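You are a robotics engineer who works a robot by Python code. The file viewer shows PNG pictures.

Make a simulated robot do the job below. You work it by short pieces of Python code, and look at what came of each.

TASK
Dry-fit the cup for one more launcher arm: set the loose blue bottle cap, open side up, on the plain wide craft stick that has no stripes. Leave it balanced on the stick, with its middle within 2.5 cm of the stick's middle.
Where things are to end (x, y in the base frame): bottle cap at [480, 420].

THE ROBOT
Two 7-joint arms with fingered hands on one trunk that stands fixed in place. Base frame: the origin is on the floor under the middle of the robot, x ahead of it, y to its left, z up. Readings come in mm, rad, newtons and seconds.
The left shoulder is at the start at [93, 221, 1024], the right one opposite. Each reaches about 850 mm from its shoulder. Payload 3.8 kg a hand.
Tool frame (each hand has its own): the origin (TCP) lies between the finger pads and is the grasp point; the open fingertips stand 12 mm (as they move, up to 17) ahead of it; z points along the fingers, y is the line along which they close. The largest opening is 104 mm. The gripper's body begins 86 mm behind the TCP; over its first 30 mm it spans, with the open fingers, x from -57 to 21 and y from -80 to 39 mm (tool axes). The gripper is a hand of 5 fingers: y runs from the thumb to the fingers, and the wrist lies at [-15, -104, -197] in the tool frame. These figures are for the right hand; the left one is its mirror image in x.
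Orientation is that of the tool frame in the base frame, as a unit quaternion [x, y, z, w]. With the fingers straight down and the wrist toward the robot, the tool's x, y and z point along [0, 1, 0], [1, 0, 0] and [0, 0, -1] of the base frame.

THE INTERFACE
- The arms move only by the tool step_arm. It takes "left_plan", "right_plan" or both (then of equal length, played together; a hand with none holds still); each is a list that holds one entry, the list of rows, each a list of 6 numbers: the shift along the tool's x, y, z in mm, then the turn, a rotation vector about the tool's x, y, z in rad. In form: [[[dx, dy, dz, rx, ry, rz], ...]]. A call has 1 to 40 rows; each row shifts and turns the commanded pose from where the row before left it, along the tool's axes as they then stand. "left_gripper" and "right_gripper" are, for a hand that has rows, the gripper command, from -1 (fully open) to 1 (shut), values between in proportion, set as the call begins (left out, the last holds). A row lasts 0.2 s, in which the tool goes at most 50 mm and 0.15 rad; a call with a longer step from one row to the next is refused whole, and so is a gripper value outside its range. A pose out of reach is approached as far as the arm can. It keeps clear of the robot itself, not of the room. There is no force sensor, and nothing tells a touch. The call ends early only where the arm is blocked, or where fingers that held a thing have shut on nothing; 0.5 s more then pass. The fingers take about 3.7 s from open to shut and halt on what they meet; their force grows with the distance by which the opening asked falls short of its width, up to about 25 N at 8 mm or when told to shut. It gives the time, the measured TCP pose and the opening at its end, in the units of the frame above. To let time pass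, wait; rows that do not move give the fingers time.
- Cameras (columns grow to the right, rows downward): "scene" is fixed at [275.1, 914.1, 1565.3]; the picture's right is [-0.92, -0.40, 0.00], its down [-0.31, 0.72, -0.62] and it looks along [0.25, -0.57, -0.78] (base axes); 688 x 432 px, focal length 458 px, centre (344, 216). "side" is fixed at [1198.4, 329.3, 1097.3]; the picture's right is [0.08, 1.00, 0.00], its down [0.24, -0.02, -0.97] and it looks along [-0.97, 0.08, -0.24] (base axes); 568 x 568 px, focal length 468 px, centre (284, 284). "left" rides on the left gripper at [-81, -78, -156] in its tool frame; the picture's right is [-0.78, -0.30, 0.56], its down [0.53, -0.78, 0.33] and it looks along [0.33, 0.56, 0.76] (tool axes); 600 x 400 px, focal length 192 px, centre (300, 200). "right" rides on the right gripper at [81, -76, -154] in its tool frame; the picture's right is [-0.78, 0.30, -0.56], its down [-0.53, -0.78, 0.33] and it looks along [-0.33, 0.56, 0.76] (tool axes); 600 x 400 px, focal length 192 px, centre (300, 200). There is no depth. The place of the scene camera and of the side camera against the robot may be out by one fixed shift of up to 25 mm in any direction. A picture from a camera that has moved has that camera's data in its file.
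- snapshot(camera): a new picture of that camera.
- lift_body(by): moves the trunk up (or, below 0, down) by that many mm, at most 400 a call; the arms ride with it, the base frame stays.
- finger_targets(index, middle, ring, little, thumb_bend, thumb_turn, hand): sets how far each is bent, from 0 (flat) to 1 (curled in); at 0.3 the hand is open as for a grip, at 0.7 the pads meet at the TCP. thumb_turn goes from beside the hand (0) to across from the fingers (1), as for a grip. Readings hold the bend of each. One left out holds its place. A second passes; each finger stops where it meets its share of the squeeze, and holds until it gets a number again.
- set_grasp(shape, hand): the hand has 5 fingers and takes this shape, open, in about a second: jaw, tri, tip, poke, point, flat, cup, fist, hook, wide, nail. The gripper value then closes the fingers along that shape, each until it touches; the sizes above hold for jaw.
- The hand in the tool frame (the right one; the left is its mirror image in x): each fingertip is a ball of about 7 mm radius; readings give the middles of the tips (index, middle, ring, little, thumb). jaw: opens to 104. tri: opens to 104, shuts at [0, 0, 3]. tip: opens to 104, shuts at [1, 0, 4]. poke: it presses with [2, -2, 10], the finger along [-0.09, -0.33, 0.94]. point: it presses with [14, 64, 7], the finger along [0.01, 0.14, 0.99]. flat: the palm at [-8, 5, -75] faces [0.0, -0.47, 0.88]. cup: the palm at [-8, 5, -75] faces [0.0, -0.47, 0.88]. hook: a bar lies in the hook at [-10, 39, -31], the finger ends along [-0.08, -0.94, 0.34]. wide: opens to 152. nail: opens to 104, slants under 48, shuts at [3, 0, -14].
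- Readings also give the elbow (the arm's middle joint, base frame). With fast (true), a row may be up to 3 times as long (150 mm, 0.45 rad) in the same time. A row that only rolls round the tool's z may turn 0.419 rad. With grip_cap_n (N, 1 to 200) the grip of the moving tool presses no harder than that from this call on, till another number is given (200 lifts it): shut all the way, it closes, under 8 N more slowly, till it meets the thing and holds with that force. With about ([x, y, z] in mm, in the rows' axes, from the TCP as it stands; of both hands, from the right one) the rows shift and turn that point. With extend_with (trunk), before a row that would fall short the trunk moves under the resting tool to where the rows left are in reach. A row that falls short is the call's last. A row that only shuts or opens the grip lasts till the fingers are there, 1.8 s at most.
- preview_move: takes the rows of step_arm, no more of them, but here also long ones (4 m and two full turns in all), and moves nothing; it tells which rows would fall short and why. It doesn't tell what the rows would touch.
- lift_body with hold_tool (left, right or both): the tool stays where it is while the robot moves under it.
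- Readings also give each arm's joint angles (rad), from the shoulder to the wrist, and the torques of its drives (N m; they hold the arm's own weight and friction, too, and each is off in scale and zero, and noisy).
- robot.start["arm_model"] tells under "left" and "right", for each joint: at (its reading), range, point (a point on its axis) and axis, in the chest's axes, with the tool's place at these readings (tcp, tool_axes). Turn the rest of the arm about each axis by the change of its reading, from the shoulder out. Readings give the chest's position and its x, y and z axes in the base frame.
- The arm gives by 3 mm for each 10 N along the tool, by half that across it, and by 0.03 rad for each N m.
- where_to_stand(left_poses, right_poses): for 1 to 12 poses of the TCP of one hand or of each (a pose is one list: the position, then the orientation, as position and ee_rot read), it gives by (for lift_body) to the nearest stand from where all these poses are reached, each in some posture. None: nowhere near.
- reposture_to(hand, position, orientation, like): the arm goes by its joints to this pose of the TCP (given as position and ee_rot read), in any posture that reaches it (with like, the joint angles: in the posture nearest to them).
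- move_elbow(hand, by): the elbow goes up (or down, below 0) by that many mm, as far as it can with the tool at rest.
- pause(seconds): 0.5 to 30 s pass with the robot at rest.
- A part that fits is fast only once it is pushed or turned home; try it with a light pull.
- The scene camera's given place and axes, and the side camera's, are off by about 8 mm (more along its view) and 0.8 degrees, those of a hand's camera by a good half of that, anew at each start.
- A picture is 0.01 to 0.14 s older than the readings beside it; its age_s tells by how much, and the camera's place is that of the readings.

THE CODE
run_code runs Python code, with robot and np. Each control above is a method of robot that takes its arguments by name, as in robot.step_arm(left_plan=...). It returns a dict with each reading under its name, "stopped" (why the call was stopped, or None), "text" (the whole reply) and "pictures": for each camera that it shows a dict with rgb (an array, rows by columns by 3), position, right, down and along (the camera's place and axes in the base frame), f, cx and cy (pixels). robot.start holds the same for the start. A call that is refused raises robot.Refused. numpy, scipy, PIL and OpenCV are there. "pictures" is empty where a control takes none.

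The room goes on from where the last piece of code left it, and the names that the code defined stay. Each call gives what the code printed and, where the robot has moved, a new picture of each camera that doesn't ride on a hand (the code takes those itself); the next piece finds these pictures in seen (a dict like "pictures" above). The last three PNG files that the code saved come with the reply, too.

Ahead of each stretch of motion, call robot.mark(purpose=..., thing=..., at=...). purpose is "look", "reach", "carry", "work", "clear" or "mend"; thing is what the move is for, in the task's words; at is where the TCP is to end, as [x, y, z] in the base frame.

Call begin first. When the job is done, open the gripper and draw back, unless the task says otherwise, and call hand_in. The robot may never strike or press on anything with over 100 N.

Request:
begin()

```text
The code runs in /workdir/runs/start0.
clock: 0.0
left_position: [210.0, 574.7, 933.6]
left_ee_rot: [0.707, 0.707, 0.0, 0.0]
left_finger_gap: 103.9
left_shape: jaw
left_bend: [0.3, 0.3, 0.3, 0.3, 0.3, 0.97]
left_fingertips: [[-5.8, 57.4, 3.0], [11.1, 58.6, 3.9], [28.0, 60.2, -0.2], [43.2, 57.4, -18.6], [0.3, -59.0, 2.2]]
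left_joint angles: [-0.667, 0.695, 1.812, 2.007, 1.691, -1.754, -0.426]
left_joint torques: [-3.5, 7.71, 6.26, 1.63, 0.31, 0.71, 0.04]
left_elbow: [-82.0, 430.0, 912.1]
right_position: [584.8, 78.8, 1033.5]
right_ee_rot: [0.707, 0.707, 0.0, 0.0]
right_finger_gap: 103.9
right_shape: jaw
right_bend: [0.3, 0.3, 0.3, 0.3, 0.3, 0.97]
right_fingertips: [[5.2, 57.5, 3.1], [-10.8, 59.4, 3.6], [-27.9, 59.2, -0.3], [-43.1, 57.8, -19.0], [0.3, -59.5, 2.2]]
right_joint angles: [2.236, 0.127, -1.415, 1.342, -1.866, 1.621, -1.955]
right_joint torques: [17.23, 1.64, 7.65, -0.93, -0.77, -0.48, -0.03]
right_elbow: [362.9, -228.7, 1133.6]
trunk travel left (down, up): [-119.0, 338.0]
chest position: [54.8, -0.2, 1035.9]
chest axes: [[0.9561, 0.0, -0.2929], [0.0, 1.0, -0.0001], [0.2929, 0.0001, 0.9561]]
at 0 s; pictures: scene, side
```

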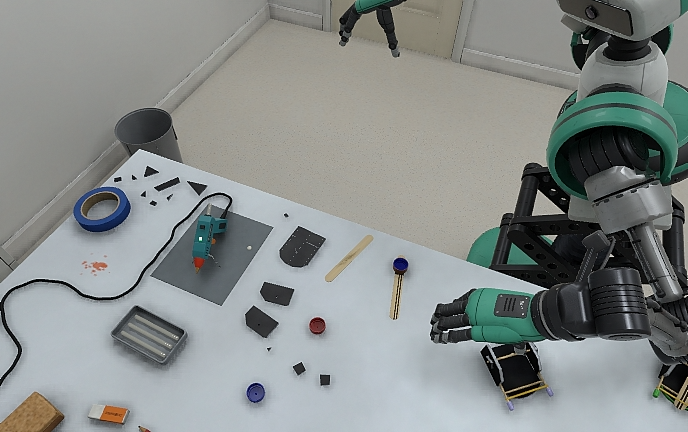

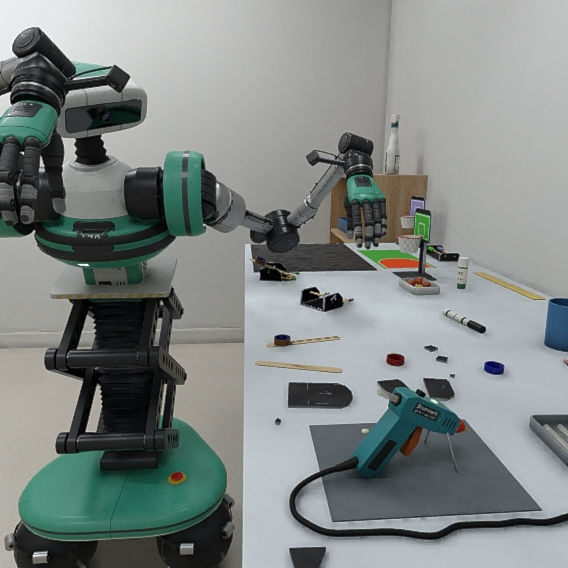

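```python
from PIL import Image
import json
S=robot.start
print(S.keys())
P=S['pictures']
for k,v in P.items():
    print(k,{a:b for a,b in v.items() if a!='rgb'})
print(json.dumps(S['arm_model'],default=str))
def crop(rgb,box,s,name):
    im=Image.fromarray(rgb).crop(box); im=im.resize((im.width*s,im.height*s),Image.BICUBIC); im.save(name)
crop(P['scene']['rgb'],(230,220,430,420),5,'a.png')
crop(P['side']['rgb'],(240,310,520,410),4,'b.png')
l=robot.snapshot(camera='left')
print(l.keys())
L0=l['pictures']['left']
print({a:b for a,b in L0.items() if a!='rgb'})
crop(L0['rgb'],(0,0,600,400),2,'c.png')
```

```text
dict_keys(['stopped', 'text', 'clock', 'left_position', 'left_ee_rot', 'left_finger_gap', 'left_shape', 'left_bend', 'left_fingertips', 'left_joint angles', 'left_joint torques', 'left_elbow', 'right_position', 'right_ee_rot', 'right_finger_gap', 'right_shape', 'right_bend', 'right_fingertips', 'right_joint angles', 'right_joint torques', 'right_elbow', 'trunk travel left (down, up)', 'chest position', 'chest axes', 'pictures', 'arm_model'])
scene {'position': array([ 275.1,  914.1, 1565.3]), 'right': array([-0.9174, -0.3979,  0.    ]), 'down': array([-0.3108,  0.7166, -0.6244]), 'along': array([ 0.2484, -0.5729, -0.7811]), 'f': 458.4, 'cx': 344.0, 'cy': 216.0, 'age_s': 0.121}
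right {'position': array([ 507.6,  159.3, 1187.1]), 'right': array([ 0.2933, -0.7768,  0.5572]), 'down': array([-0.7772, -0.5332, -0.3342]), 'along': array([ 0.5567, -0.3351, -0.7601]), 'f': 192.2, 'cx': 300.0, 'cy': 200.0, 'age_s': 0.051}
left {'position': array([ 132.8,  493.9, 1088.8]), 'right': array([-0.2956, -0.7765, -0.5565]), 'down': array([-0.7771,  0.5343, -0.3326]), 'along': array([ 0.5556,  0.3341, -0.7613]), 'f': 192.2, 'cx': 300.0, 'cy': 200.0, 'age_s': 0.052}
side {'position': array([1198.4,  329.3, 1097.3]), 'right': array([0.083 , 0.9966, 0.    ]), 'down': array([ 0.2413, -0.0201, -0.9702]), 'along': array([-0.9669,  0.0805, -0.2421]), 'f': 467.9, 'cx': 284.0, 'cy': 284.0, 'age_s': 0.112}
{"left": {"at": [-0.66637, 0.69429, 1.81218, 2.00695, 1.6907, -1.7544, -0.42569], "range": [[-1.15192, 2.96706], [-0.40143, 2.56563], [-2.56563, 2.56563], [0.03491, 2.51327], [-2.86234, 2.86234], [-2.00713, 2.00713], [-3.00197, 3.00197]], "point": [[39.7, 151.9, 0.2], [39.7, 220.9, 0.2], [-1.9, 277.0, -52.7], [-93.2, 429.9, -157.4], [-63.8, 499.0, -78.3], [20.5, 589.5, 107.3], [65.1, 589.5, 75.0]], "axis": [[0.0, -1.0, -0.0001], [0.7862, 0.0001, -0.618], [0.4749, -0.64, 0.6041], [0.858, 0.1839, -0.4797], [-0.3782, -0.4059, -0.832], [0.2426, -0.9108, 0.3341], [-0.8093, -0.0001, 0.5873]], "slides": [false, false, false, false, false, false, false], "tcp": [178.2, 574.5, -50.7], "tool_axes": [[0.0, 1.0, 0.0001], [0.9561, 0.0, 0.2929], [0.2929, 0.0001, -0.9561]]}, "right": {"at": [2.23629, 0.12758, -1.41511, 1.34286, -1.86611, 1.62141, -1.95477], "range": [[-1.15192, 2.96706], [-0.40143, 2.56563], [-2.56563, 2.56563], [0.03491, 2.51327], [-2.86234, 2.86234], [-2.00713, 2.00713], [-3.00197, 3.00197]], "point": [[39.7, -152.2, 0.2], [39.7, -221.3, 0.2], [108.0, -232.4, 53.8],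 [267.6, -229.4, 184.9], [308.9, -142.5, 236.2], [348.9, 64.0, 310.5], [393.4, 63.9, 278.2]], "axis": [[0.0, -1.0, -0.0001], [0.6176, 0.0001, -0.7865], [0.7801, -0.1273, 0.6125], [-0.6256, -0.1539, 0.7648], [0.1794, 0.9257, 0.3329], [-0.5443, 0.3753, -0.7503], [0.8094, -0.0003, -0.5873]], "slides": [false, false, false, false, false, false, false], "tcp": [506.5, 78.9, 152.5], "tool_axes": [[0.0007, 1.0, 0.0005], [0.9561, -0.0008, 0.2929], [0.2929, 0.0003, -0.9561]]}}
dict_keys(['stopped', 'text', 'taken', 'pictures'])
{'position': array([ 132.8,  493.9, 1088.8]), 'right': array([-0.2956, -0.7765, -0.5565]), 'down': array([-0.7771,  0.5343, -0.3326]), 'along': array([ 0.5556,  0.3341, -0.7613]), 'f': 192.2, 'cx': 300.0, 'cy': 200.0, 'age_s': 0.052}
at 0 s; pictures: a.png, b.png, c.png
```

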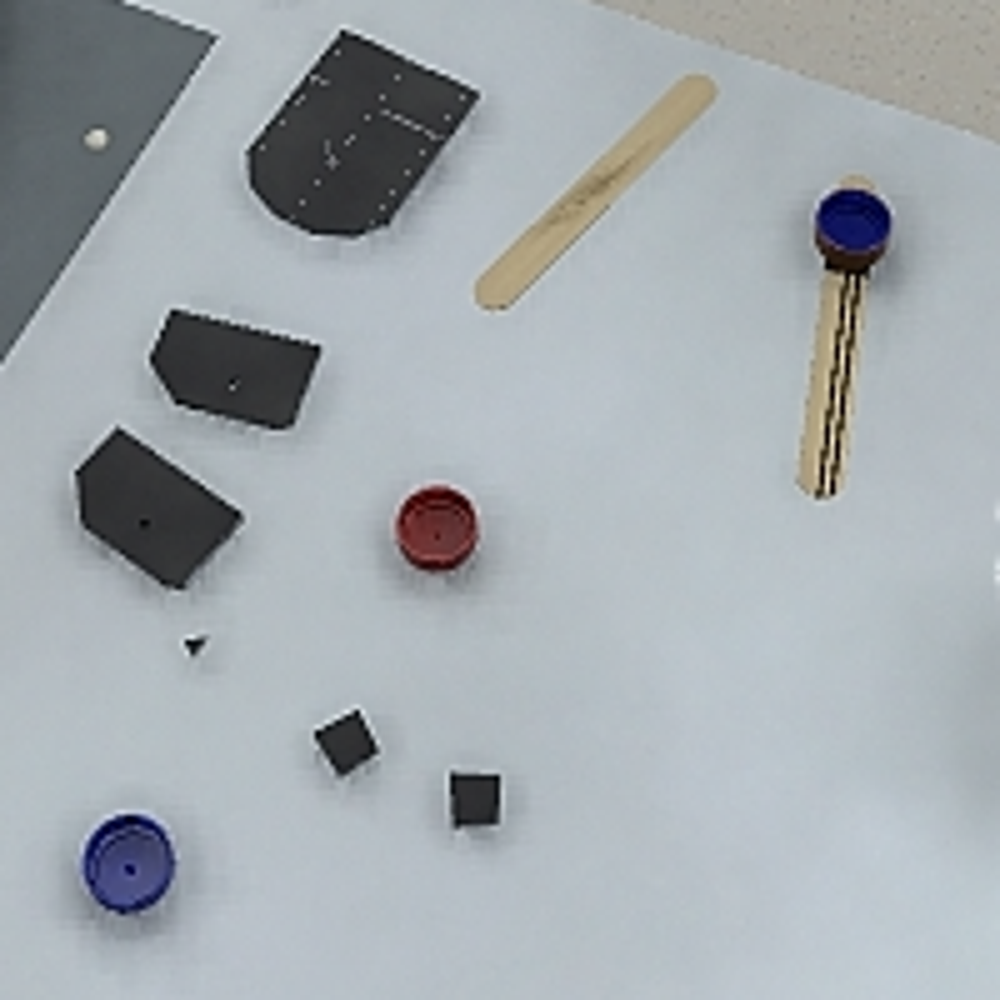

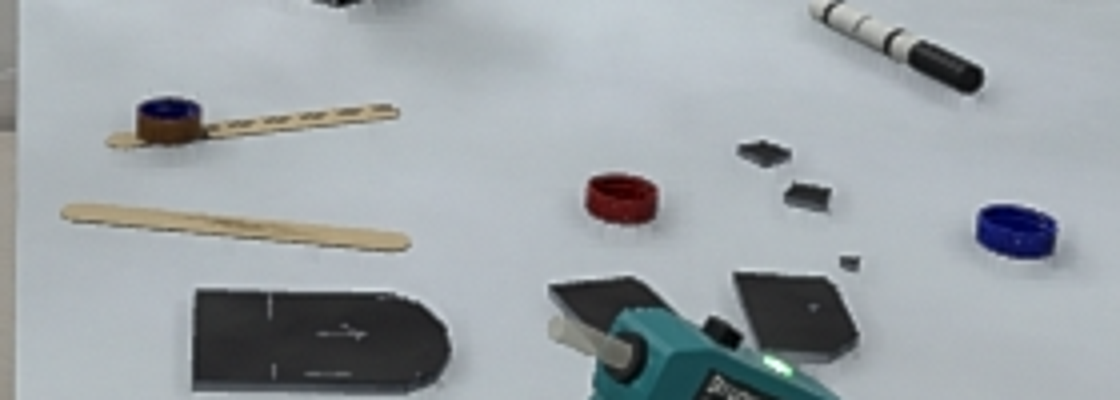

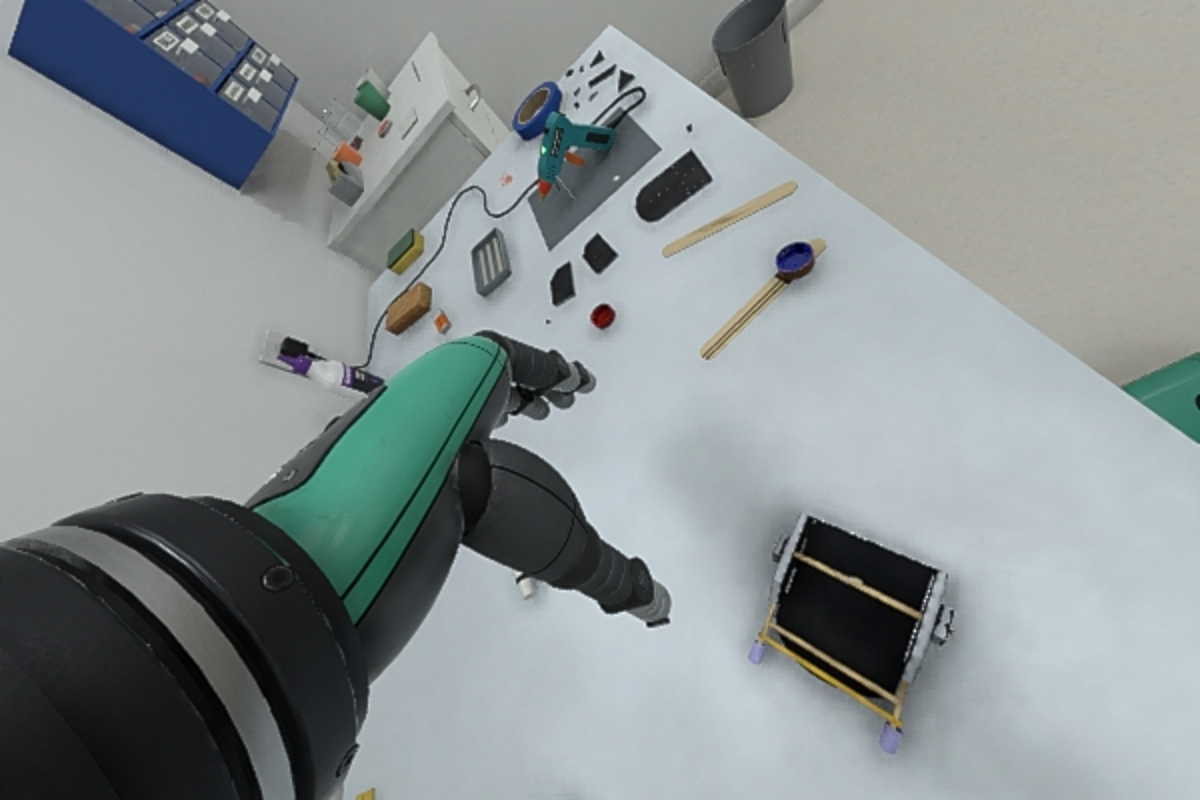

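```python
R0=robot.snapshot(camera='right')['pictures']['right']
crop(R0['rgb'],(0,0,600,400),2,'c.png')
crop(L0['rgb'],(260,60,440,200),6,'a.png')
def ray(c,u,v):
    d=c['along']+c['right']*(u-c['cx'])/c['f']+c['down']*(v-c['cy'])/c['f']
    return np.array(c['position'],float),d/np.linalg.norm(d)
def proj(c,p):
    d=np.array(p,float)-c['position']; z=d@c['along']
    return np.stack([c['cx']+c['f']*(d@c['right'])/z,c['cy']+c['f']*(d@c['down'])/z],-1)
def tri(obs):
    A=np.zeros((3,3));b=np.zeros(3)
    for c,u,v in obs:
        o,d=ray(c,u,v);M=np.eye(3)-np.outer(d,d);A+=M;b+=M@o
    p=np.linalg.solve(A,b)
    return p,[np.round(proj(c,p)-[u,v],1) for c,u,v in obs]
def onz(c,u,v,z):
    o,d=ray(c,u,v);return o+d*(z-o[2])/d[2]
sc=P['scene'];sd=P['side']
A=lambda x,y:(sc,230+x/5,220+y/5)
B=lambda x,y:(sd,240+x/4,310+y/4)
C=lambda x,y:(L0,x/2,y/2)
F={'stickA':[A(710,78),B(61,212),C(797,184)],'stickB':[A(483,305),B(411,243),C(663,254)],
'red':[A(437,524),B(622,186),C(603,315)],'blue':[A(129,859),B(1017,218)],'cap2':[A(854,219),B(169,108),C(795,257)],'strB':[A(820,499),B(400,110),C(703,357)]}
for k,o in F.items():
    print(k,tri(o),tri(o[:2]))
```

```text
stickA (array([450.52410665, 350.47196055, 766.61184054]), [array([ 1.3, -1. ]), array([4.9, 2.4]), array([ 2.6, -3.2])]) (array([451.13472223, 347.20939996, 767.65358185]), [array([ 1.6, -2.4]), array([3., 2.])])
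stickB (array([491.20552017, 492.38716254, 767.05519064]), [array([ 2.2, -0.6]), array([3.8, 1.5]), array([ 0.7, -1.7])]) (array([492.98446124, 490.4350518 , 768.10164464]), [array([ 1.8, -2. ]), array([2.9, 1.4])])
red (array([463.84130046, 588.45286775, 777.01955374]), [array([ 3.1, -0.7]), array([2.7, 1.7]), array([-0.6, -1.2])]) (array([466.07921645, 587.92460913, 779.19926457]), [array([ 2.1, -1.9]), array([2.9, 1.1])])
blue (array([508.99402152, 740.56844457, 778.90035058]), [array([ 1.8, -1.2]), array([2.2, 0.4])]) (array([508.99402152, 740.56844457, 778.90035058]), [array([ 1.8, -1.2]), array([2.2, 0.4])])
cap2 (array([367.16902503, 402.77926997, 781.63850361]), [array([ 2. , -1.2]), array([4., 2.]), array([ 1.8, -2.6])]) (array([368.500012  , 400.45229992, 782.6886113 ]), [array([ 1.8, -2.6]), array([2.8, 1.8])])
strB (array([340.15632641, 517.12503702, 768.55036206]), [array([ 2. , -1.7]), array([2.7, 1.2]), array([ 0.3, -0.6])]) (array([340.82282   , 516.46336138, 768.77120935]), [array([ 1.8, -2.2]), array([2.4, 1.2])])
at 0 s; pictures: c.png, a.png
```

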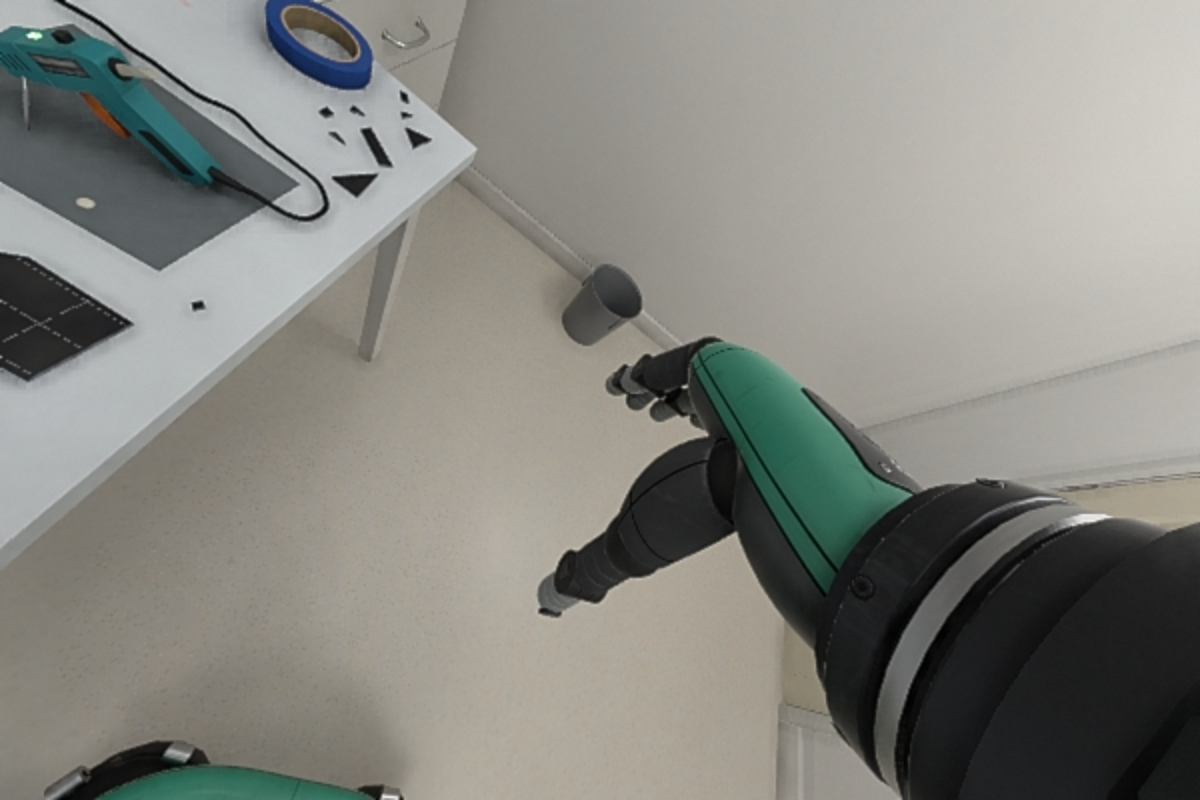

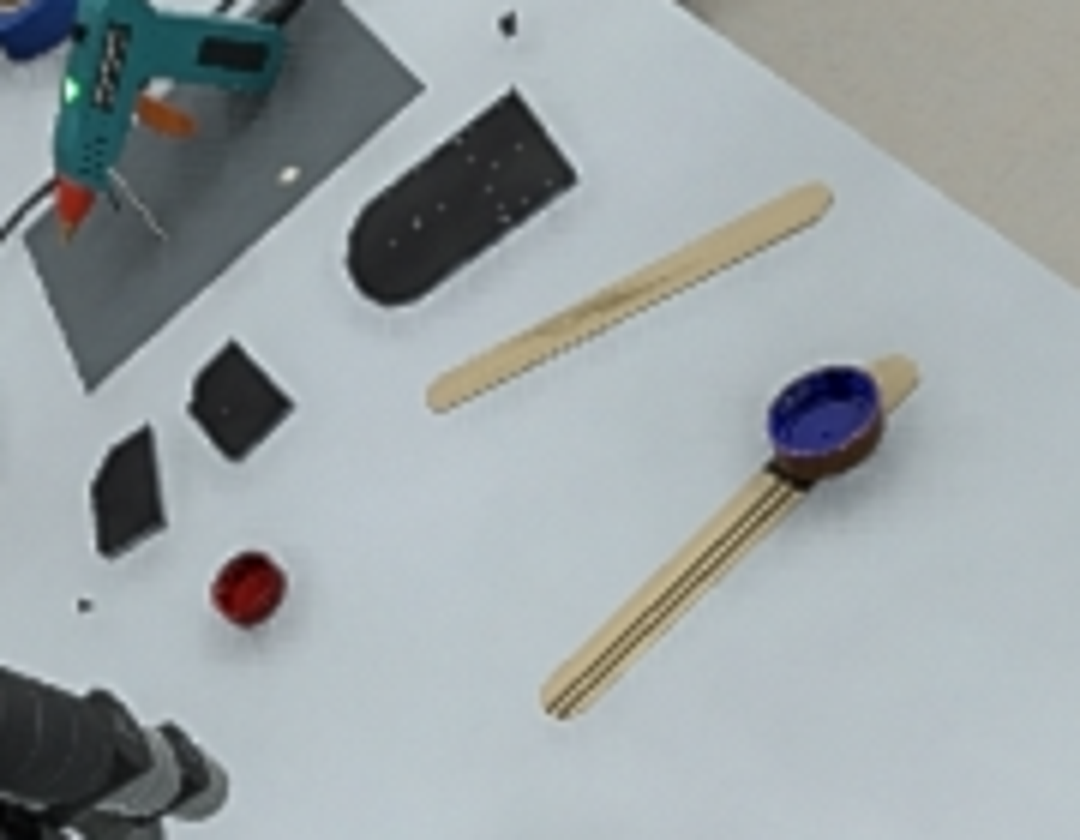

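```python
crop(sc['rgb'],(100,140,340,320),5,'a.png')
crop(sd['rgb'],(240,370,568,568),4,'b.png')
crop(R0['rgb'],(0,30,250,200),5,'c.png')
```

```text
at 0 s; pictures: a.png, b.png, c.png
```

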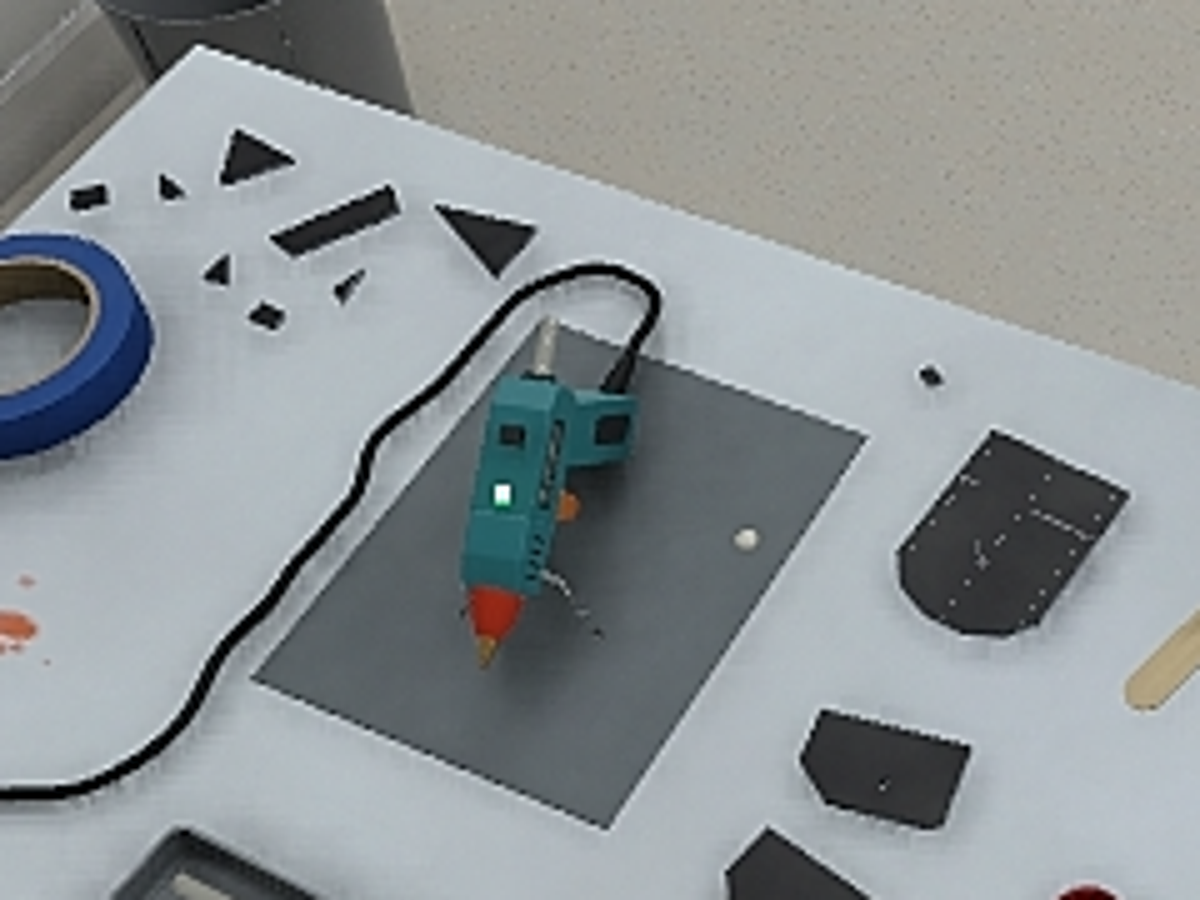

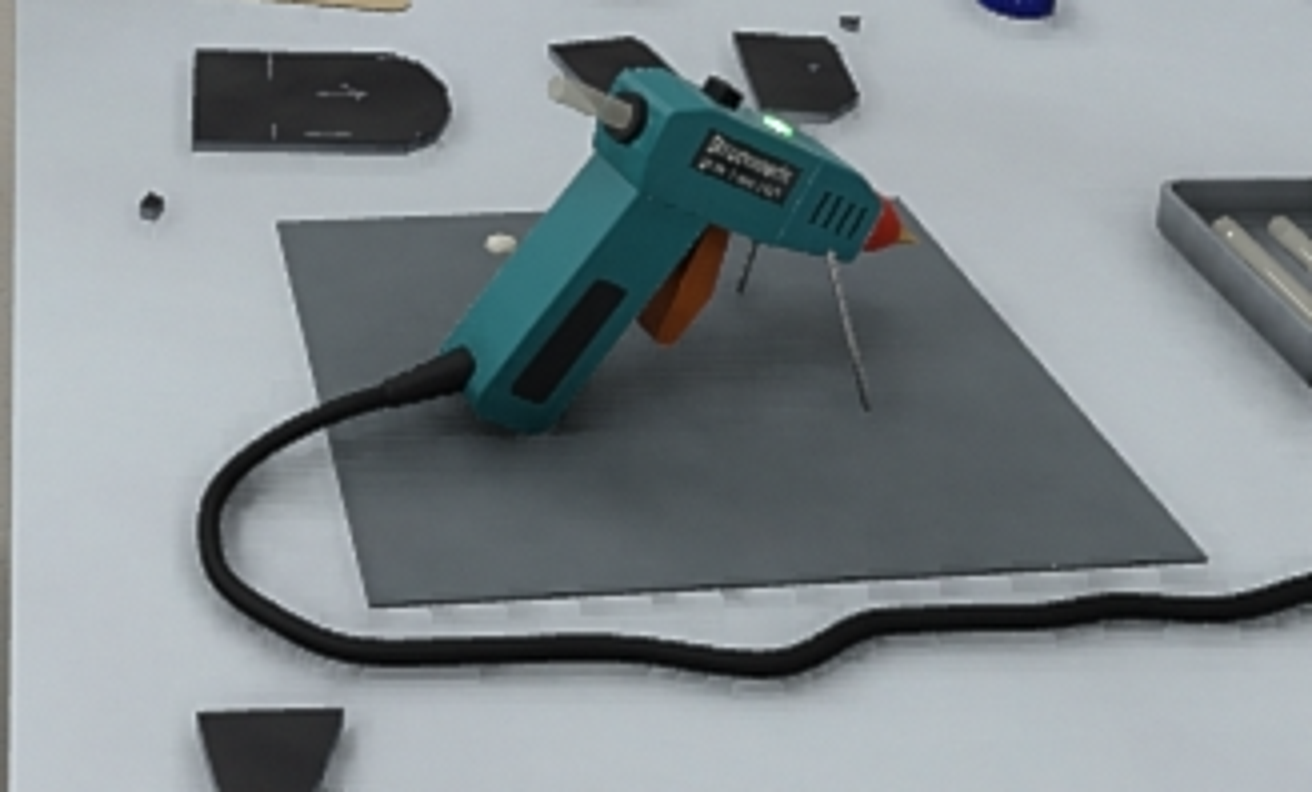

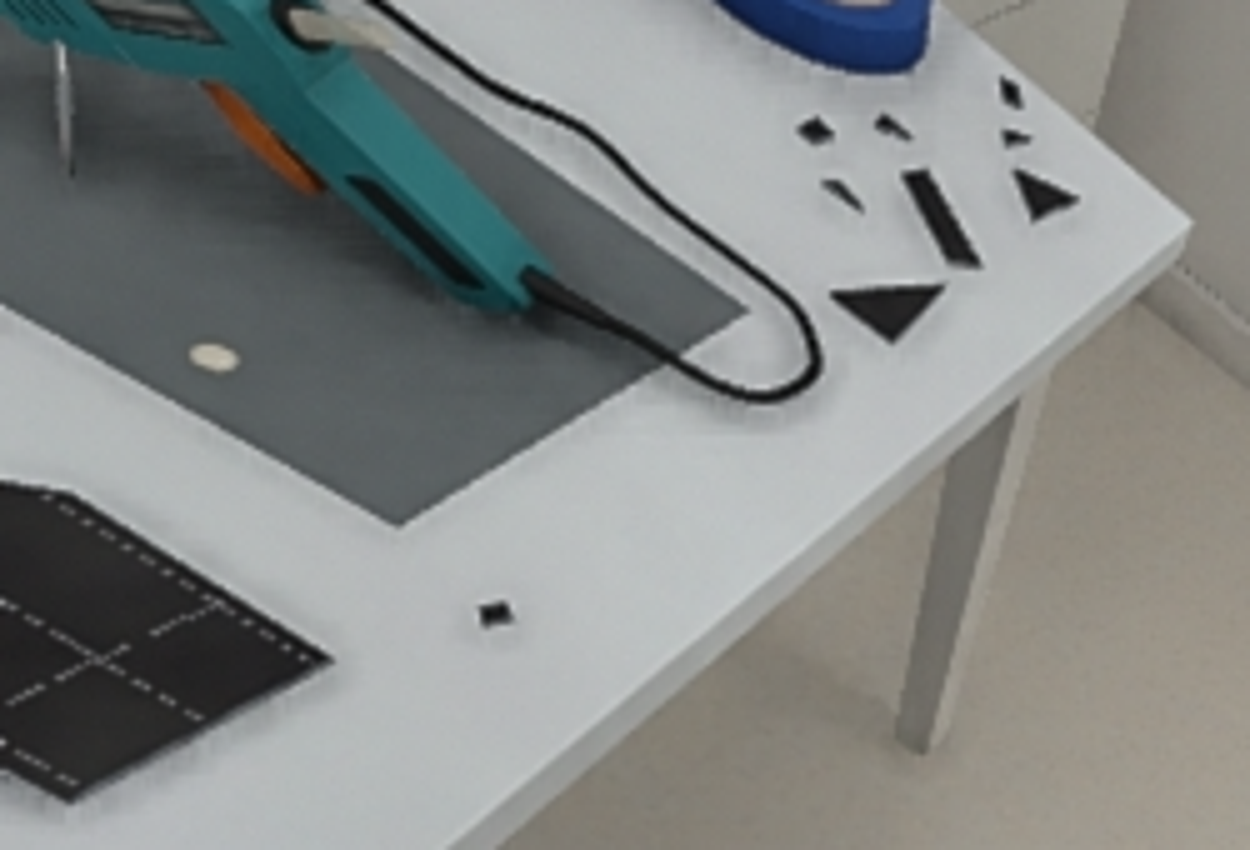

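```python
from scipy.spatial.transform import Rotation as Rot
from PIL import ImageDraw
def tips(s,h):
    R=Rot.from_quat(s[h+'_ee_rot']);return np.array(s[h+'_position'])+R.apply(np.array(s[h+'_fingertips']))
def crop2(c,box,s,pts=(),rad=None):
    im=Image.fromarray(c['rgb']).crop(box); im=im.resize((im.width*s,im.height*s),Image.BICUBIC)
    d=ImageDraw.Draw(im)
    for p in pts:
        u,v=(proj(c,p)-box[:2])*s
        r=2 if rad is None else rad*c['f']/((np.array(p)-c['position'])@c['along'])*s
        d.ellipse([u-r,v-r,u+r,v+r],outline=(255,0,0))
    return im
im=Image.new('RGB',(1280,1120))
im.paste(crop2(sc,(330,0,410,70),8,tips(S,'right'),7),(0,0))
im.paste(crop2(sc,(420,290,500,360),8,tips(S,'left'),7),(640,0))
im.paste(crop2(sd,(0,170,80,240),8,tips(S,'right'),7),(0,560))
im.paste(crop2(sd,(330,200,410,270),8,tips(S,'left'),7),(640,560))
im.save('d.png')
crop2(L0,(230,150,370,330),6,tips(S,'left'),7).save('e.png')
crop2(R0,(230,150,370,330),6,tips(S,'right'),7).save('f.png')
```

```text
at 0 s; pictures: d.png, e.png, f.png
```

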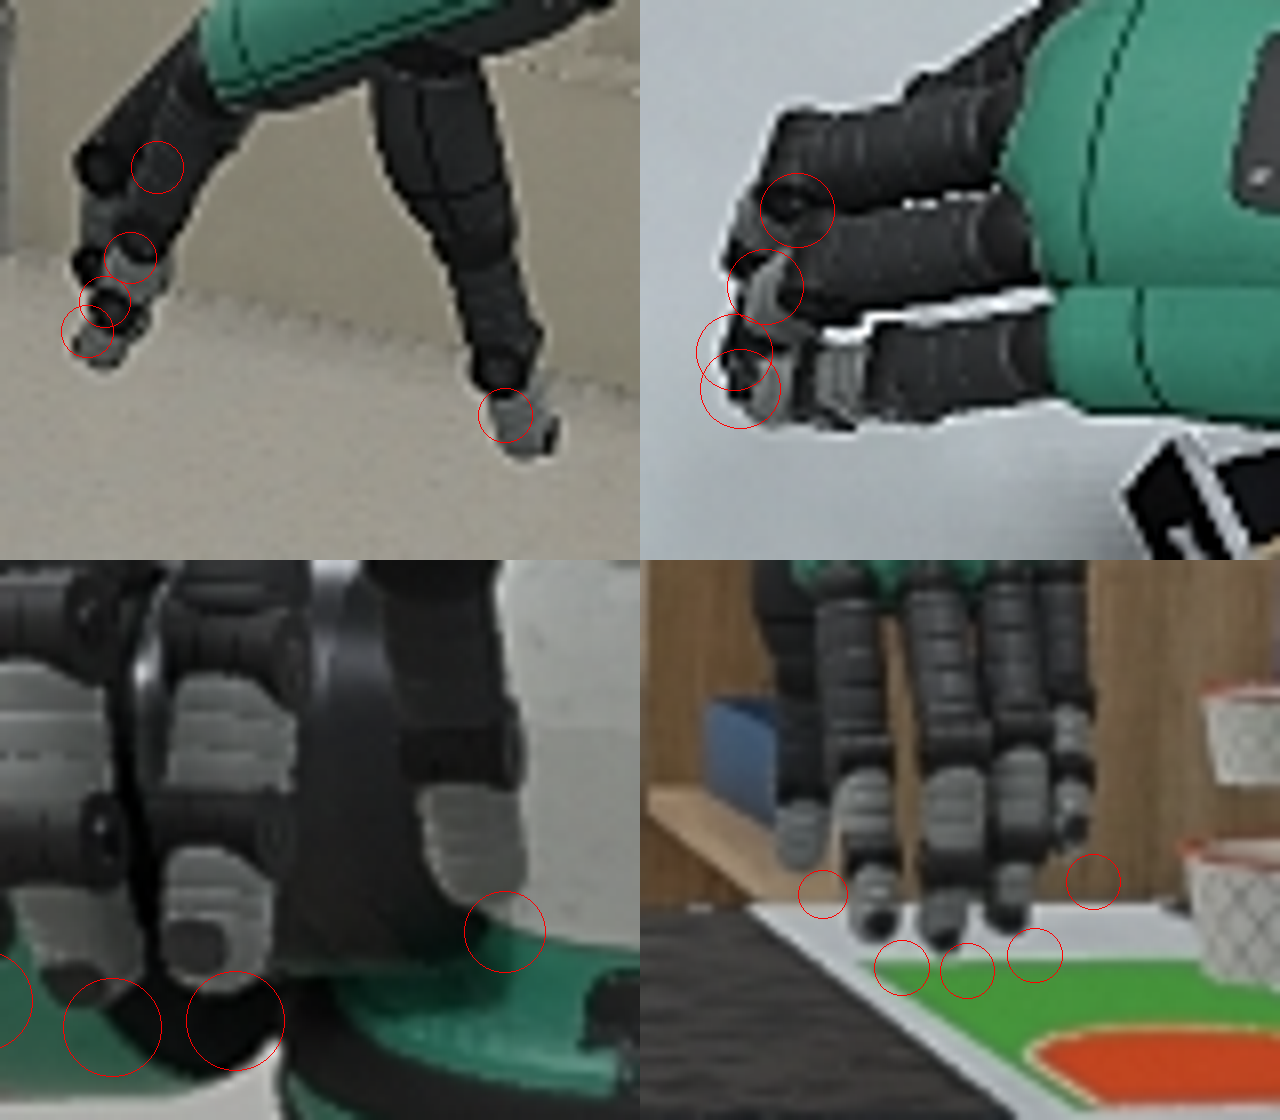

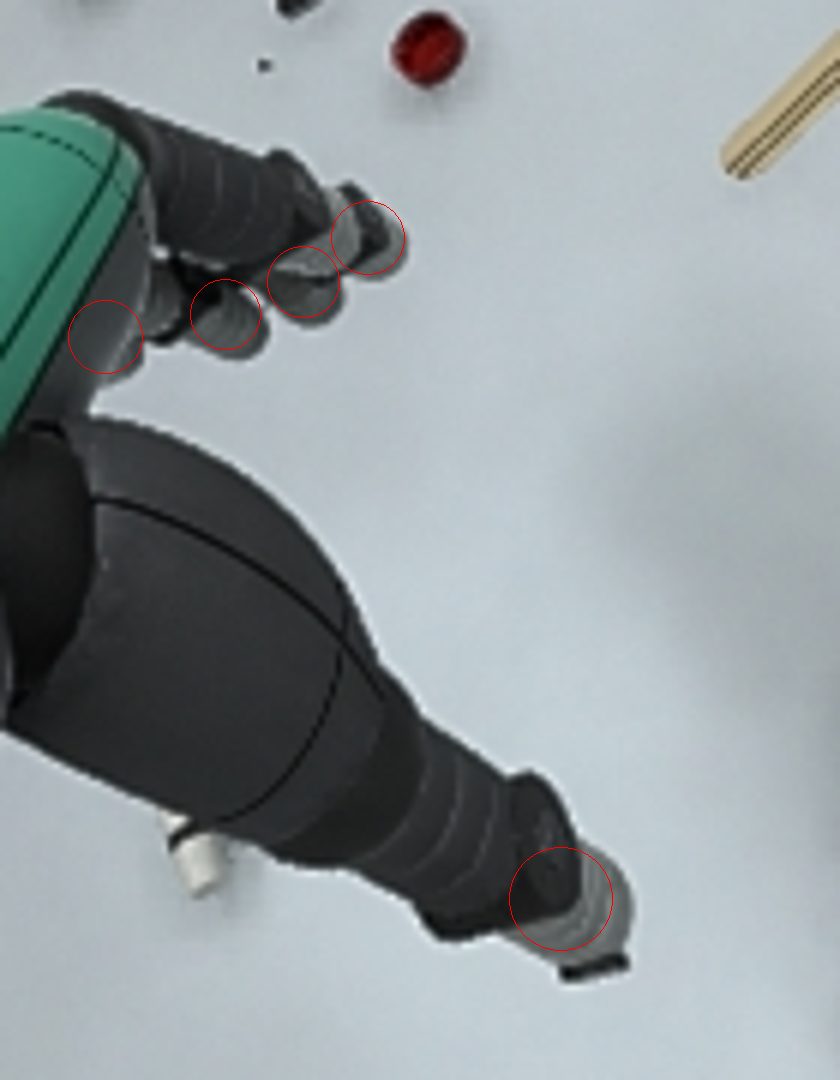

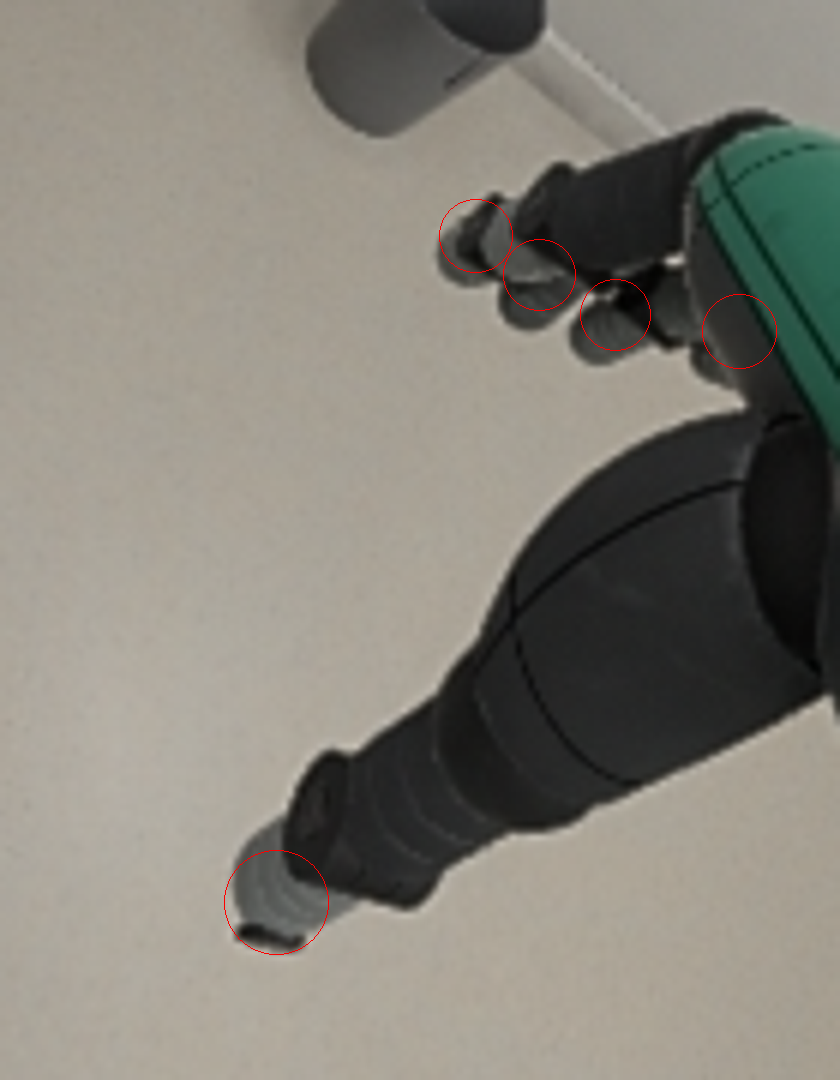

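```python
from scipy.optimize import least_squares
for c,n in((sc,'scene'),(sd,'side'),(L0,'left'),(R0,'right')): c['name']=n
def mk(c,x0,y0,s): return lambda x,y,sig=0.5:(c,x0+x/s,y0+y/s,sig)
A=mk(sc,230,220,5);A2=mk(sc,100,140,5);B=mk(sd,240,310,4);B2=mk(sd,240,370,4);C=mk(L0,260,60,6);C2=mk(L0,0,0,2);D=mk(R0,0,30,5)
F={'stickA':[A(711,78),B(61,212),C(832,192)],'stickB':[A(481,305),B(411,243),C(428,402)],
'red':[A(437,523),B(622,186),C(250,585)],'blue':[A(129,858),B(1017,219)],'cap2':[A(854,219),B(169,107),C(824,410)],'strB':[A(820,499),B(400,110),C(549,712)],
'mat1':[A2(868,437),B2(276,222),C(426,89),D(399,527)],'mat2':[A2(608,830),B2(897,199),C(89,394)],'mat3':[A2(250,679),B2(1208,559),C(22,236)],'mat4':[B2(370,606),D(751,313)],
'bit':[A2(931,376),B2(151,204),C(508,23),D(495,613)],'drop':[A2(747,539),B2(501,243),C(289,175),D(214,358)],
'corner':[A2(197,44),D(1194,222),C2(610,24,1)],'bp1':[A2(993,430),B2(193,143),C(514,89),D(333,659)],'bp2':[A2(1131,493),B2(196,49),C(578,178),D(71,802)],
'bit2':[A(195,645),B(850,261),C(85,605)],'tr1':[A2(537,229),B2(197,713),D(893,344)],'tr2':[A2(497,278),B2(344,709),D(829,293)]}
onplane={'stickA':1.8,'stickB':1.8,'strB':1.8,'mat1':1,'mat2':1,'mat3':1,'mat4':1,'corner':0}
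tl=tips(S,'left');tr=tips(S,'right')
E1=mk(sc,330,0,8);E3=mk(sd,0,170-70,8);E4=mk(sd,330-80,200-70,8);E5=mk(L0,230,150,6);E6=mk(R0,230,150,6)
K=[(tr[0],E1(100,345,.8)),(tr[4],E1(526,432,.8)),(tr[0],E3(215,945,1)),(tr[1],E3(90,958,1)),(tr[4],E3(482,866,1)),
(tl[0],E4(873,914,.6)),(tl[1],E4(943,924,.6)),(tl[2],E4(1008,906,.6)),(tl[4],E4(800,846,.6)),
(tl[0],E5(373,245,1)),(tl[1],E5(309,291,1)),(tl[2],E5(235,326,1)),(tl[4],E5(583,908,1.5)),
(tr[0],E6(471,252,1)),(tr[1],E6(532,297,1)),(tr[2],E6(604,332,1)),(tr[4],E6(283,882,1.5))]
names=['scene','side','left','right']
def corr(c,x):
    M=np.stack([c['right'],c['down'],c['along']],1)
    M2=M@Rot.from_rotvec(x[3:6]).as_matrix()
    o=dict(c);o.update(position=c['position']+M@x[:3],right=M2[:,0],down=M2[:,1],along=M2[:,2],f=c['f']*(1+x[6]));return o
def BA(verbose=True):
    global X,PT,ZT
    keys=list(F)
    p0=np.concatenate([np.zeros(28),[765]]+[tri([o[:3] for o in F[k]])[0] for k in keys])
    sig=np.array([[12,12,15,.01,.01,.01,.005]]*2+[[3,3,4,.006,.006,.006,.005]]*2).ravel()
    def res(p,rep=False):
        X={n:p[7*i:7*i+7] for i,n in enumerate(names)};r=list(p[:28]/sig)
        for i,k in enumerate(keys):
            q=p[29+3*i:32+3*i];ee=[]
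            for c,u,v,s in F[k]:
                e=proj(corr(c,X[c['name']]),q)-[u,v];r+=list(e/s);ee.append(e.round(1).tolist())
            if k in onplane:r.append((q[2]-p[28]-onplane[k])/0.7)
            if rep:print(k,q.round(1),ee)
        for q,(c,u,v,s) in K:
            e=proj(corr(c,X[c['name']]),q)-[u,v];r+=list(e/s)
            if rep:print(c['name'],e.round(1),end=';')
        return np.array(r)
    s=least_squares(res,p0,x_scale='jac',loss='soft_l1',f_scale=2);p=s.x
    X={n:p[7*i:7*i+7] for i,n in enumerate(names)};PT={k:p[29+3*i:32+3*i] for i,k in enumerate(keys)};ZT=p[28]
    sd_=np.sqrt(np.diag(np.linalg.inv(s.jac.T@s.jac)))
    if verbose:res(p,True)
    print('\ntable',ZT,sd_[28]);i=keys.index('blue');print('blue',PT['blue'],sd_[29+3*i:32+3*i]);print('stick mid',(PT['stickA']+PT['stickB'])/2,np.linalg.norm(PT['stickA']-PT['stickB']))
    for n in names:print(n,X[n].round(4))
np.set_printoptions(suppress=True,precision=3)
BA()
cc=lambda c:corr(c,X[c['name']])
for c,w in((sc,94/5),(sd,81/4)):
    c=cc(c);print('dia',w*((PT['blue']-c['position'])@c['along'])/c['f'])
im=Image.new('RGB',(1280,640))
im.paste(crop2(sc,(240,377,272,409),20),(0,0));im.paste(crop2(sd,(478,352,510,384),20),(640,0));im.save('a.png')
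```

```text
stickA [457.4 348.4 759. ] [[-0.2, 0.1], [0.1, -0.2], [0.2, -0.1]]
stickB [501.3 492.2 759.1] [[-0.0, 0.0], [-0.1, -0.1], [-0.1, -0.0]]
red [473.8 589.4 768.9] [[0.3, 0.1], [-0.2, 0.3], [-0.8, -0.2]]
blue [518.1 743.  768.3] [[-0.2, 0.1], [-0.2, -0.0]]
cap2 [373.8 401.4 773.4] [[0.2, 0.0], [0.1, 0.1], [-0.1, -0.2]]
strB [347.  517.5 759. ] [[-0.2, -0.2], [-0.2, -0.2], [-0.2, 0.3]]
mat1 [665.2 414.9 759.1] [[0.0, 0.0], [0.2, 0.3], [0.0, -0.2], [-0.1, 0.4]]
mat2 [665.4 624.6 758.4] [[-0.1, -0.1], [-0.0, -0.1], [0.1, 0.1]]
mat3 [836.  625.1 758.7] [[0.1, 0.0], [0.0, 0.1], [0.2, 0.1]]
mat4 [834.8 415.3 758.3] [[-0.1, 0.0], [-0.1, -0.2]]
bit [654.6 374.9 762. ] [[0.0, -0.0], [0.4, -0.2], [0.1, 0.1], [0.3, 0.2]]
drop [685.1 484.8 760.9] [[0.1, -0.0], [0.2, -0.2], [-0.0, 0.3], [0.2, 0.1]]
corner [1101.5  329.7  757.4] [[0.2, 0.0], [0.2, -0.3], [0.1, 0.4]]
bp1 [615.  391.7 761.9] [[-0.1, 0.3], [-0.0, -0.2], [0.2, 0.1], [0.1, -0.2]]
bp2 [545.6 398.4 762.3] [[-0.4, 0.0], [-0.4, 0.7], [0.0, -0.7], [-0.5, 0.1]]
bit2 [536.5 664.9 761. ] [[0.1, -0.0], [0.2, -0.0], [0.2, -0.1]]
tr1 [867.2 370.8 761.5] [[0.2, 0.2], [-0.0, 0.0], [0.1, -0.2]]
tr2 [868.3 403.5 761.2] [[-0.1, -0.2], [-0.1, 0.0], [-0.2, 0.1]]
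scene [ 0.8 -0.4];scene [-0.4 -0.4];side [-0.4  0.2];side [ 0.2 -0.7];side [0.4 0.3];side [0.2 0.4];side [-0.3 -0.5];side [-0.1 -0.2];side [0.2 0.2];left [0.3 0.7];left [0.4 0.4];left [-0.2 -0. ];left [-1.2 -0.7];right [0.2 0.5];right [-0.  -0.8];right [ 0.  -0.2];right [-0.4 -0.3];
table 757.4356634201546 0.9427835972551709
blue [518.111 743.047 768.338] [1.432 1.331 1.379]
stick mid [479.373 420.319 759.063] 150.3977777277644
scene [-9.69  -1.249 -4.098  0.     0.006 -0.004  0.001]
side [11.557  9.457 -8.795 -0.004 -0.006 -0.     0.002]
left [-3.028 -0.819 -1.904  0.006  0.007  0.005 -0.002]
right [  0.393  -1.479 -10.989   0.007  -0.     -0.005  -0.004]
dia 32.13847698801218
dia 33.61517493296723
at 0 s; pictures: a.png
```

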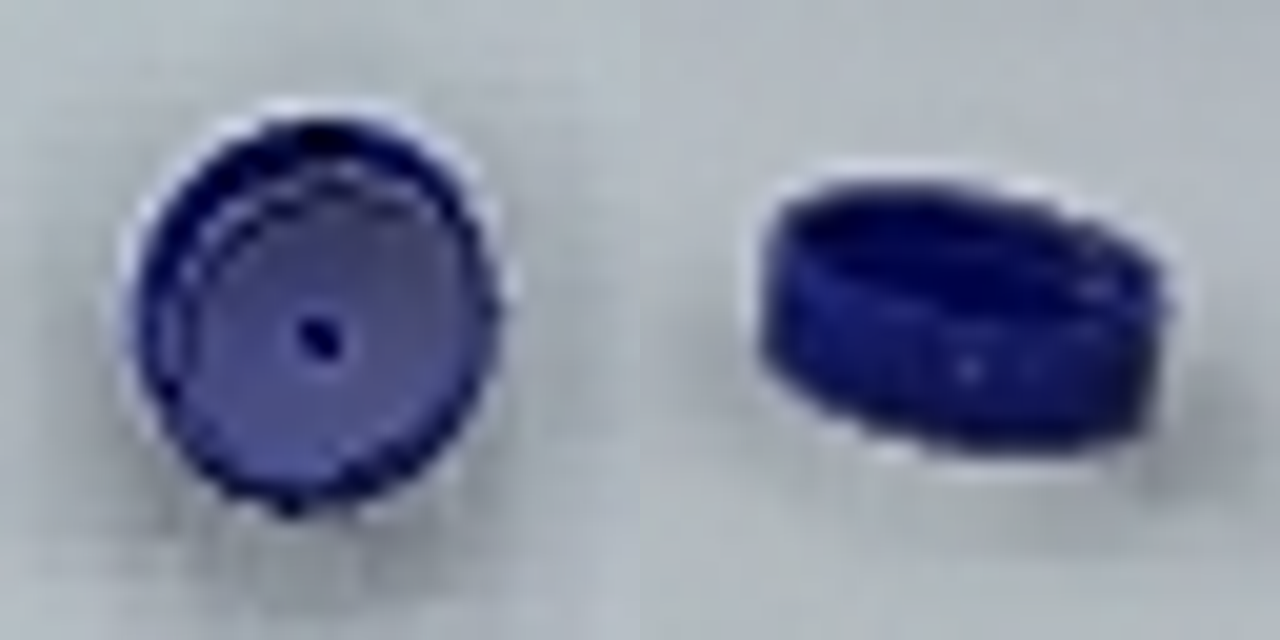

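```python
from scipy.spatial.transform import Slerp
Rdown=Rot.from_quat([2**-.5,2**-.5,0,0])
def Ry(deg): return Rot.from_euler('z',deg,degrees=True)*Rdown
def rows_from(p,R,poses):
    out=[];p=np.array(p,float)
    for q,Q in poses:
        q=np.array(q,float)
        out.append([float(a) for a in np.r_[R.inv().apply(q-p),(R.inv()*Q).as_rotvec()]]);p,R=q,Q
    return out
p0=np.array(S['left_position']);Q0=Rot.from_quat(S['left_ee_rot'])
for y in (0,15,30,45,60):
    r=rows_from(p0,Q0,[([518,743,850],Ry(y)),([518,743,772],Ry(y)),([518,743,830],Ry(y)),([480,420,830],Ry(y-30)),([480,420,774],Ry(y-30))])
    print(y,robot.preview_move(left_plan=[r])['text'])
```

```text
0 left hand would fall short: row 1, 2 (row 1: the arm is stretched; short by 3.0 mm and 0.0 rad; another posture of the arm reaches the last pose; with extend_with the robot looks for a place from which the rows are in reach)
left fingertips at the last pose, as now bent (base frame): [[528.0, 386.0, 772.0], [537.0, 400.0, 771.0], [547.0, 414.0, 775.0], [551.0, 429.0, 794.0], [430.0, 449.0, 773.0]]
15 every row is in reach
left fingertips at the last pose, as now bent (base frame): [[535.0, 399.0, 772.0], [540.0, 415.0, 771.0], [546.0, 431.0, 775.0], [547.0, 447.0, 794.0], [424.0, 435.0, 773.0]]
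30 every row is in reach
left fingertips at the last pose, as now bent (base frame): [[539.0, 414.0, 772.0], [540.0, 431.0, 771.0], [541.0, 448.0, 775.0], [538.0, 463.0, 794.0], [422.0, 420.0, 773.0]]
45 every row is in reach
left fingertips at the last pose, as now bent (base frame): [[538.0, 429.0, 772.0], [535.0, 446.0, 771.0], [531.0, 463.0, 775.0], [525.0, 476.0, 794.0], [424.0, 405.0, 773.0]]
60 every row is in reach
left fingertips at the last pose, as now bent (base frame): [[534.0, 444.0, 772.0], [526.0, 459.0, 771.0], [519.0, 474.0, 775.0], [509.0, 486.0, 794.0], [430.0, 390.0, 773.0]]
at 0 s; pictures: scene, side
```

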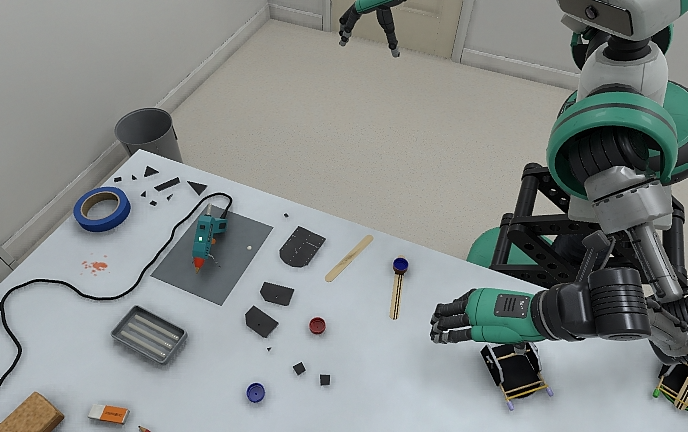

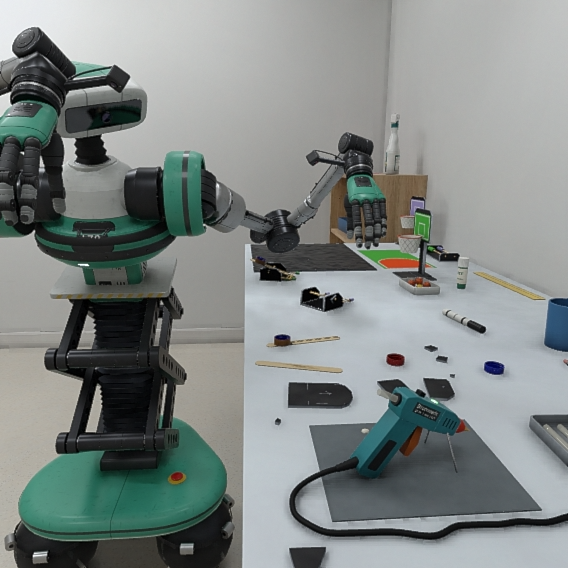

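```python
print('mug',onz(cc(sd),546,345,ZT))
cmd=[p0.copy(),Q0]
def ease(n): 
    t=np.arange(1,n+1)/n; return 0.5-0.5*np.cos(np.pi*t)
def bez(pts,t):
    pts=[np.array(p,float) for p in pts]
    while len(pts)>1: pts=[a*(1-t)+b*t for a,b in zip(pts[:-1],pts[1:])]
    return pts[0]
def path(ctrl,Q,n):
    pts=[cmd[0]]+ctrl;tt=np.linspace(0,1,400);cv=np.array([bez(pts,t) for t in tt])
    s=np.r_[0,np.cumsum(np.linalg.norm(np.diff(cv,axis=0),axis=1))];s/=s[-1]
    sl=Slerp([0,1],Rot.concatenate([cmd[1],Q]))
    return [(bez(pts,np.interp(e,s,tt)),sl(min(e,1))) for e in ease(n)]
def go(poses,**kw):
    r=robot.step_arm(left_plan=[rows_from(cmd[0],cmd[1],poses)],**kw)
    cmd[0],cmd[1]=np.array(poses[-1][0],float),poses[-1][1]
    print('stopped',r['stopped'])
    for k in r:
        if k.startswith('left') or k in('clock','chest position'):print(k,r[k])
    return r
Qg=Ry(30)
capxy=PT['blue'].copy()
hov=np.r_[(capxy-Qg.apply([1.5,0,0]))[:2],815]
robot.mark(purpose='reach',thing='loose blue bottle cap',at=[float(hov[0]),float(hov[1]),774])
r=robot.set_grasp(shape='tri',hand='left');print(r['left_fingertips'])
r1=go(path([hov+[-40,-22,70],hov],Qg,14),left_gripper=-0.08)
L1=robot.snapshot(camera='left')['pictures']['left'];L1['name']='left'
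crop2(cc(L1),(0,0,600,400),2,list(PT.values())).save('a.png')
crop2(cc(L1),(230,160,370,300),7,list(tips(r1,'left')),7).save('b.png')
```

```text
mug [415.001 901.538 757.436]
[[-8.2, 58.0, 3.7], [9.2, 59.0, 4.4], [24.2, -7.8, -51.7], [36.3, -10.1, -56.4], [0.3, -59.0, 2.2]]
stopped None
clock 4.2
left_position [519.7, 741.6, 814.4]
left_ee_rot [0.5, 0.866, -0.001, 0.0]
left_finger_gap 55.5
left_shape tri
left_bend [0.48, 0.49, 0.95, 0.96, 0.5, 1.0]
left_fingertips [[-8.5, 34.3, 3.8], [9.6, 34.6, 3.7], [24.9, -6.8, -54.7], [36.9, -8.1, -62.7], [0.3, -35.9, 3.0]]
left_joint angles [-0.869, 1.7, 1.033, 0.915, 1.712, -0.848, -0.03]
left_joint torques [9.87, 6.54, 7.12, -0.52, -0.04, 0.82, 0.07]
left_elbow [157.7, 509.2, 1035.2]
left joints allow a turn about the tool's z of [0.349, -1.396]
chest position [56.1, 0.1, 1033.8]
at 4 s; pictures: scene, side, a.png, b.png
```

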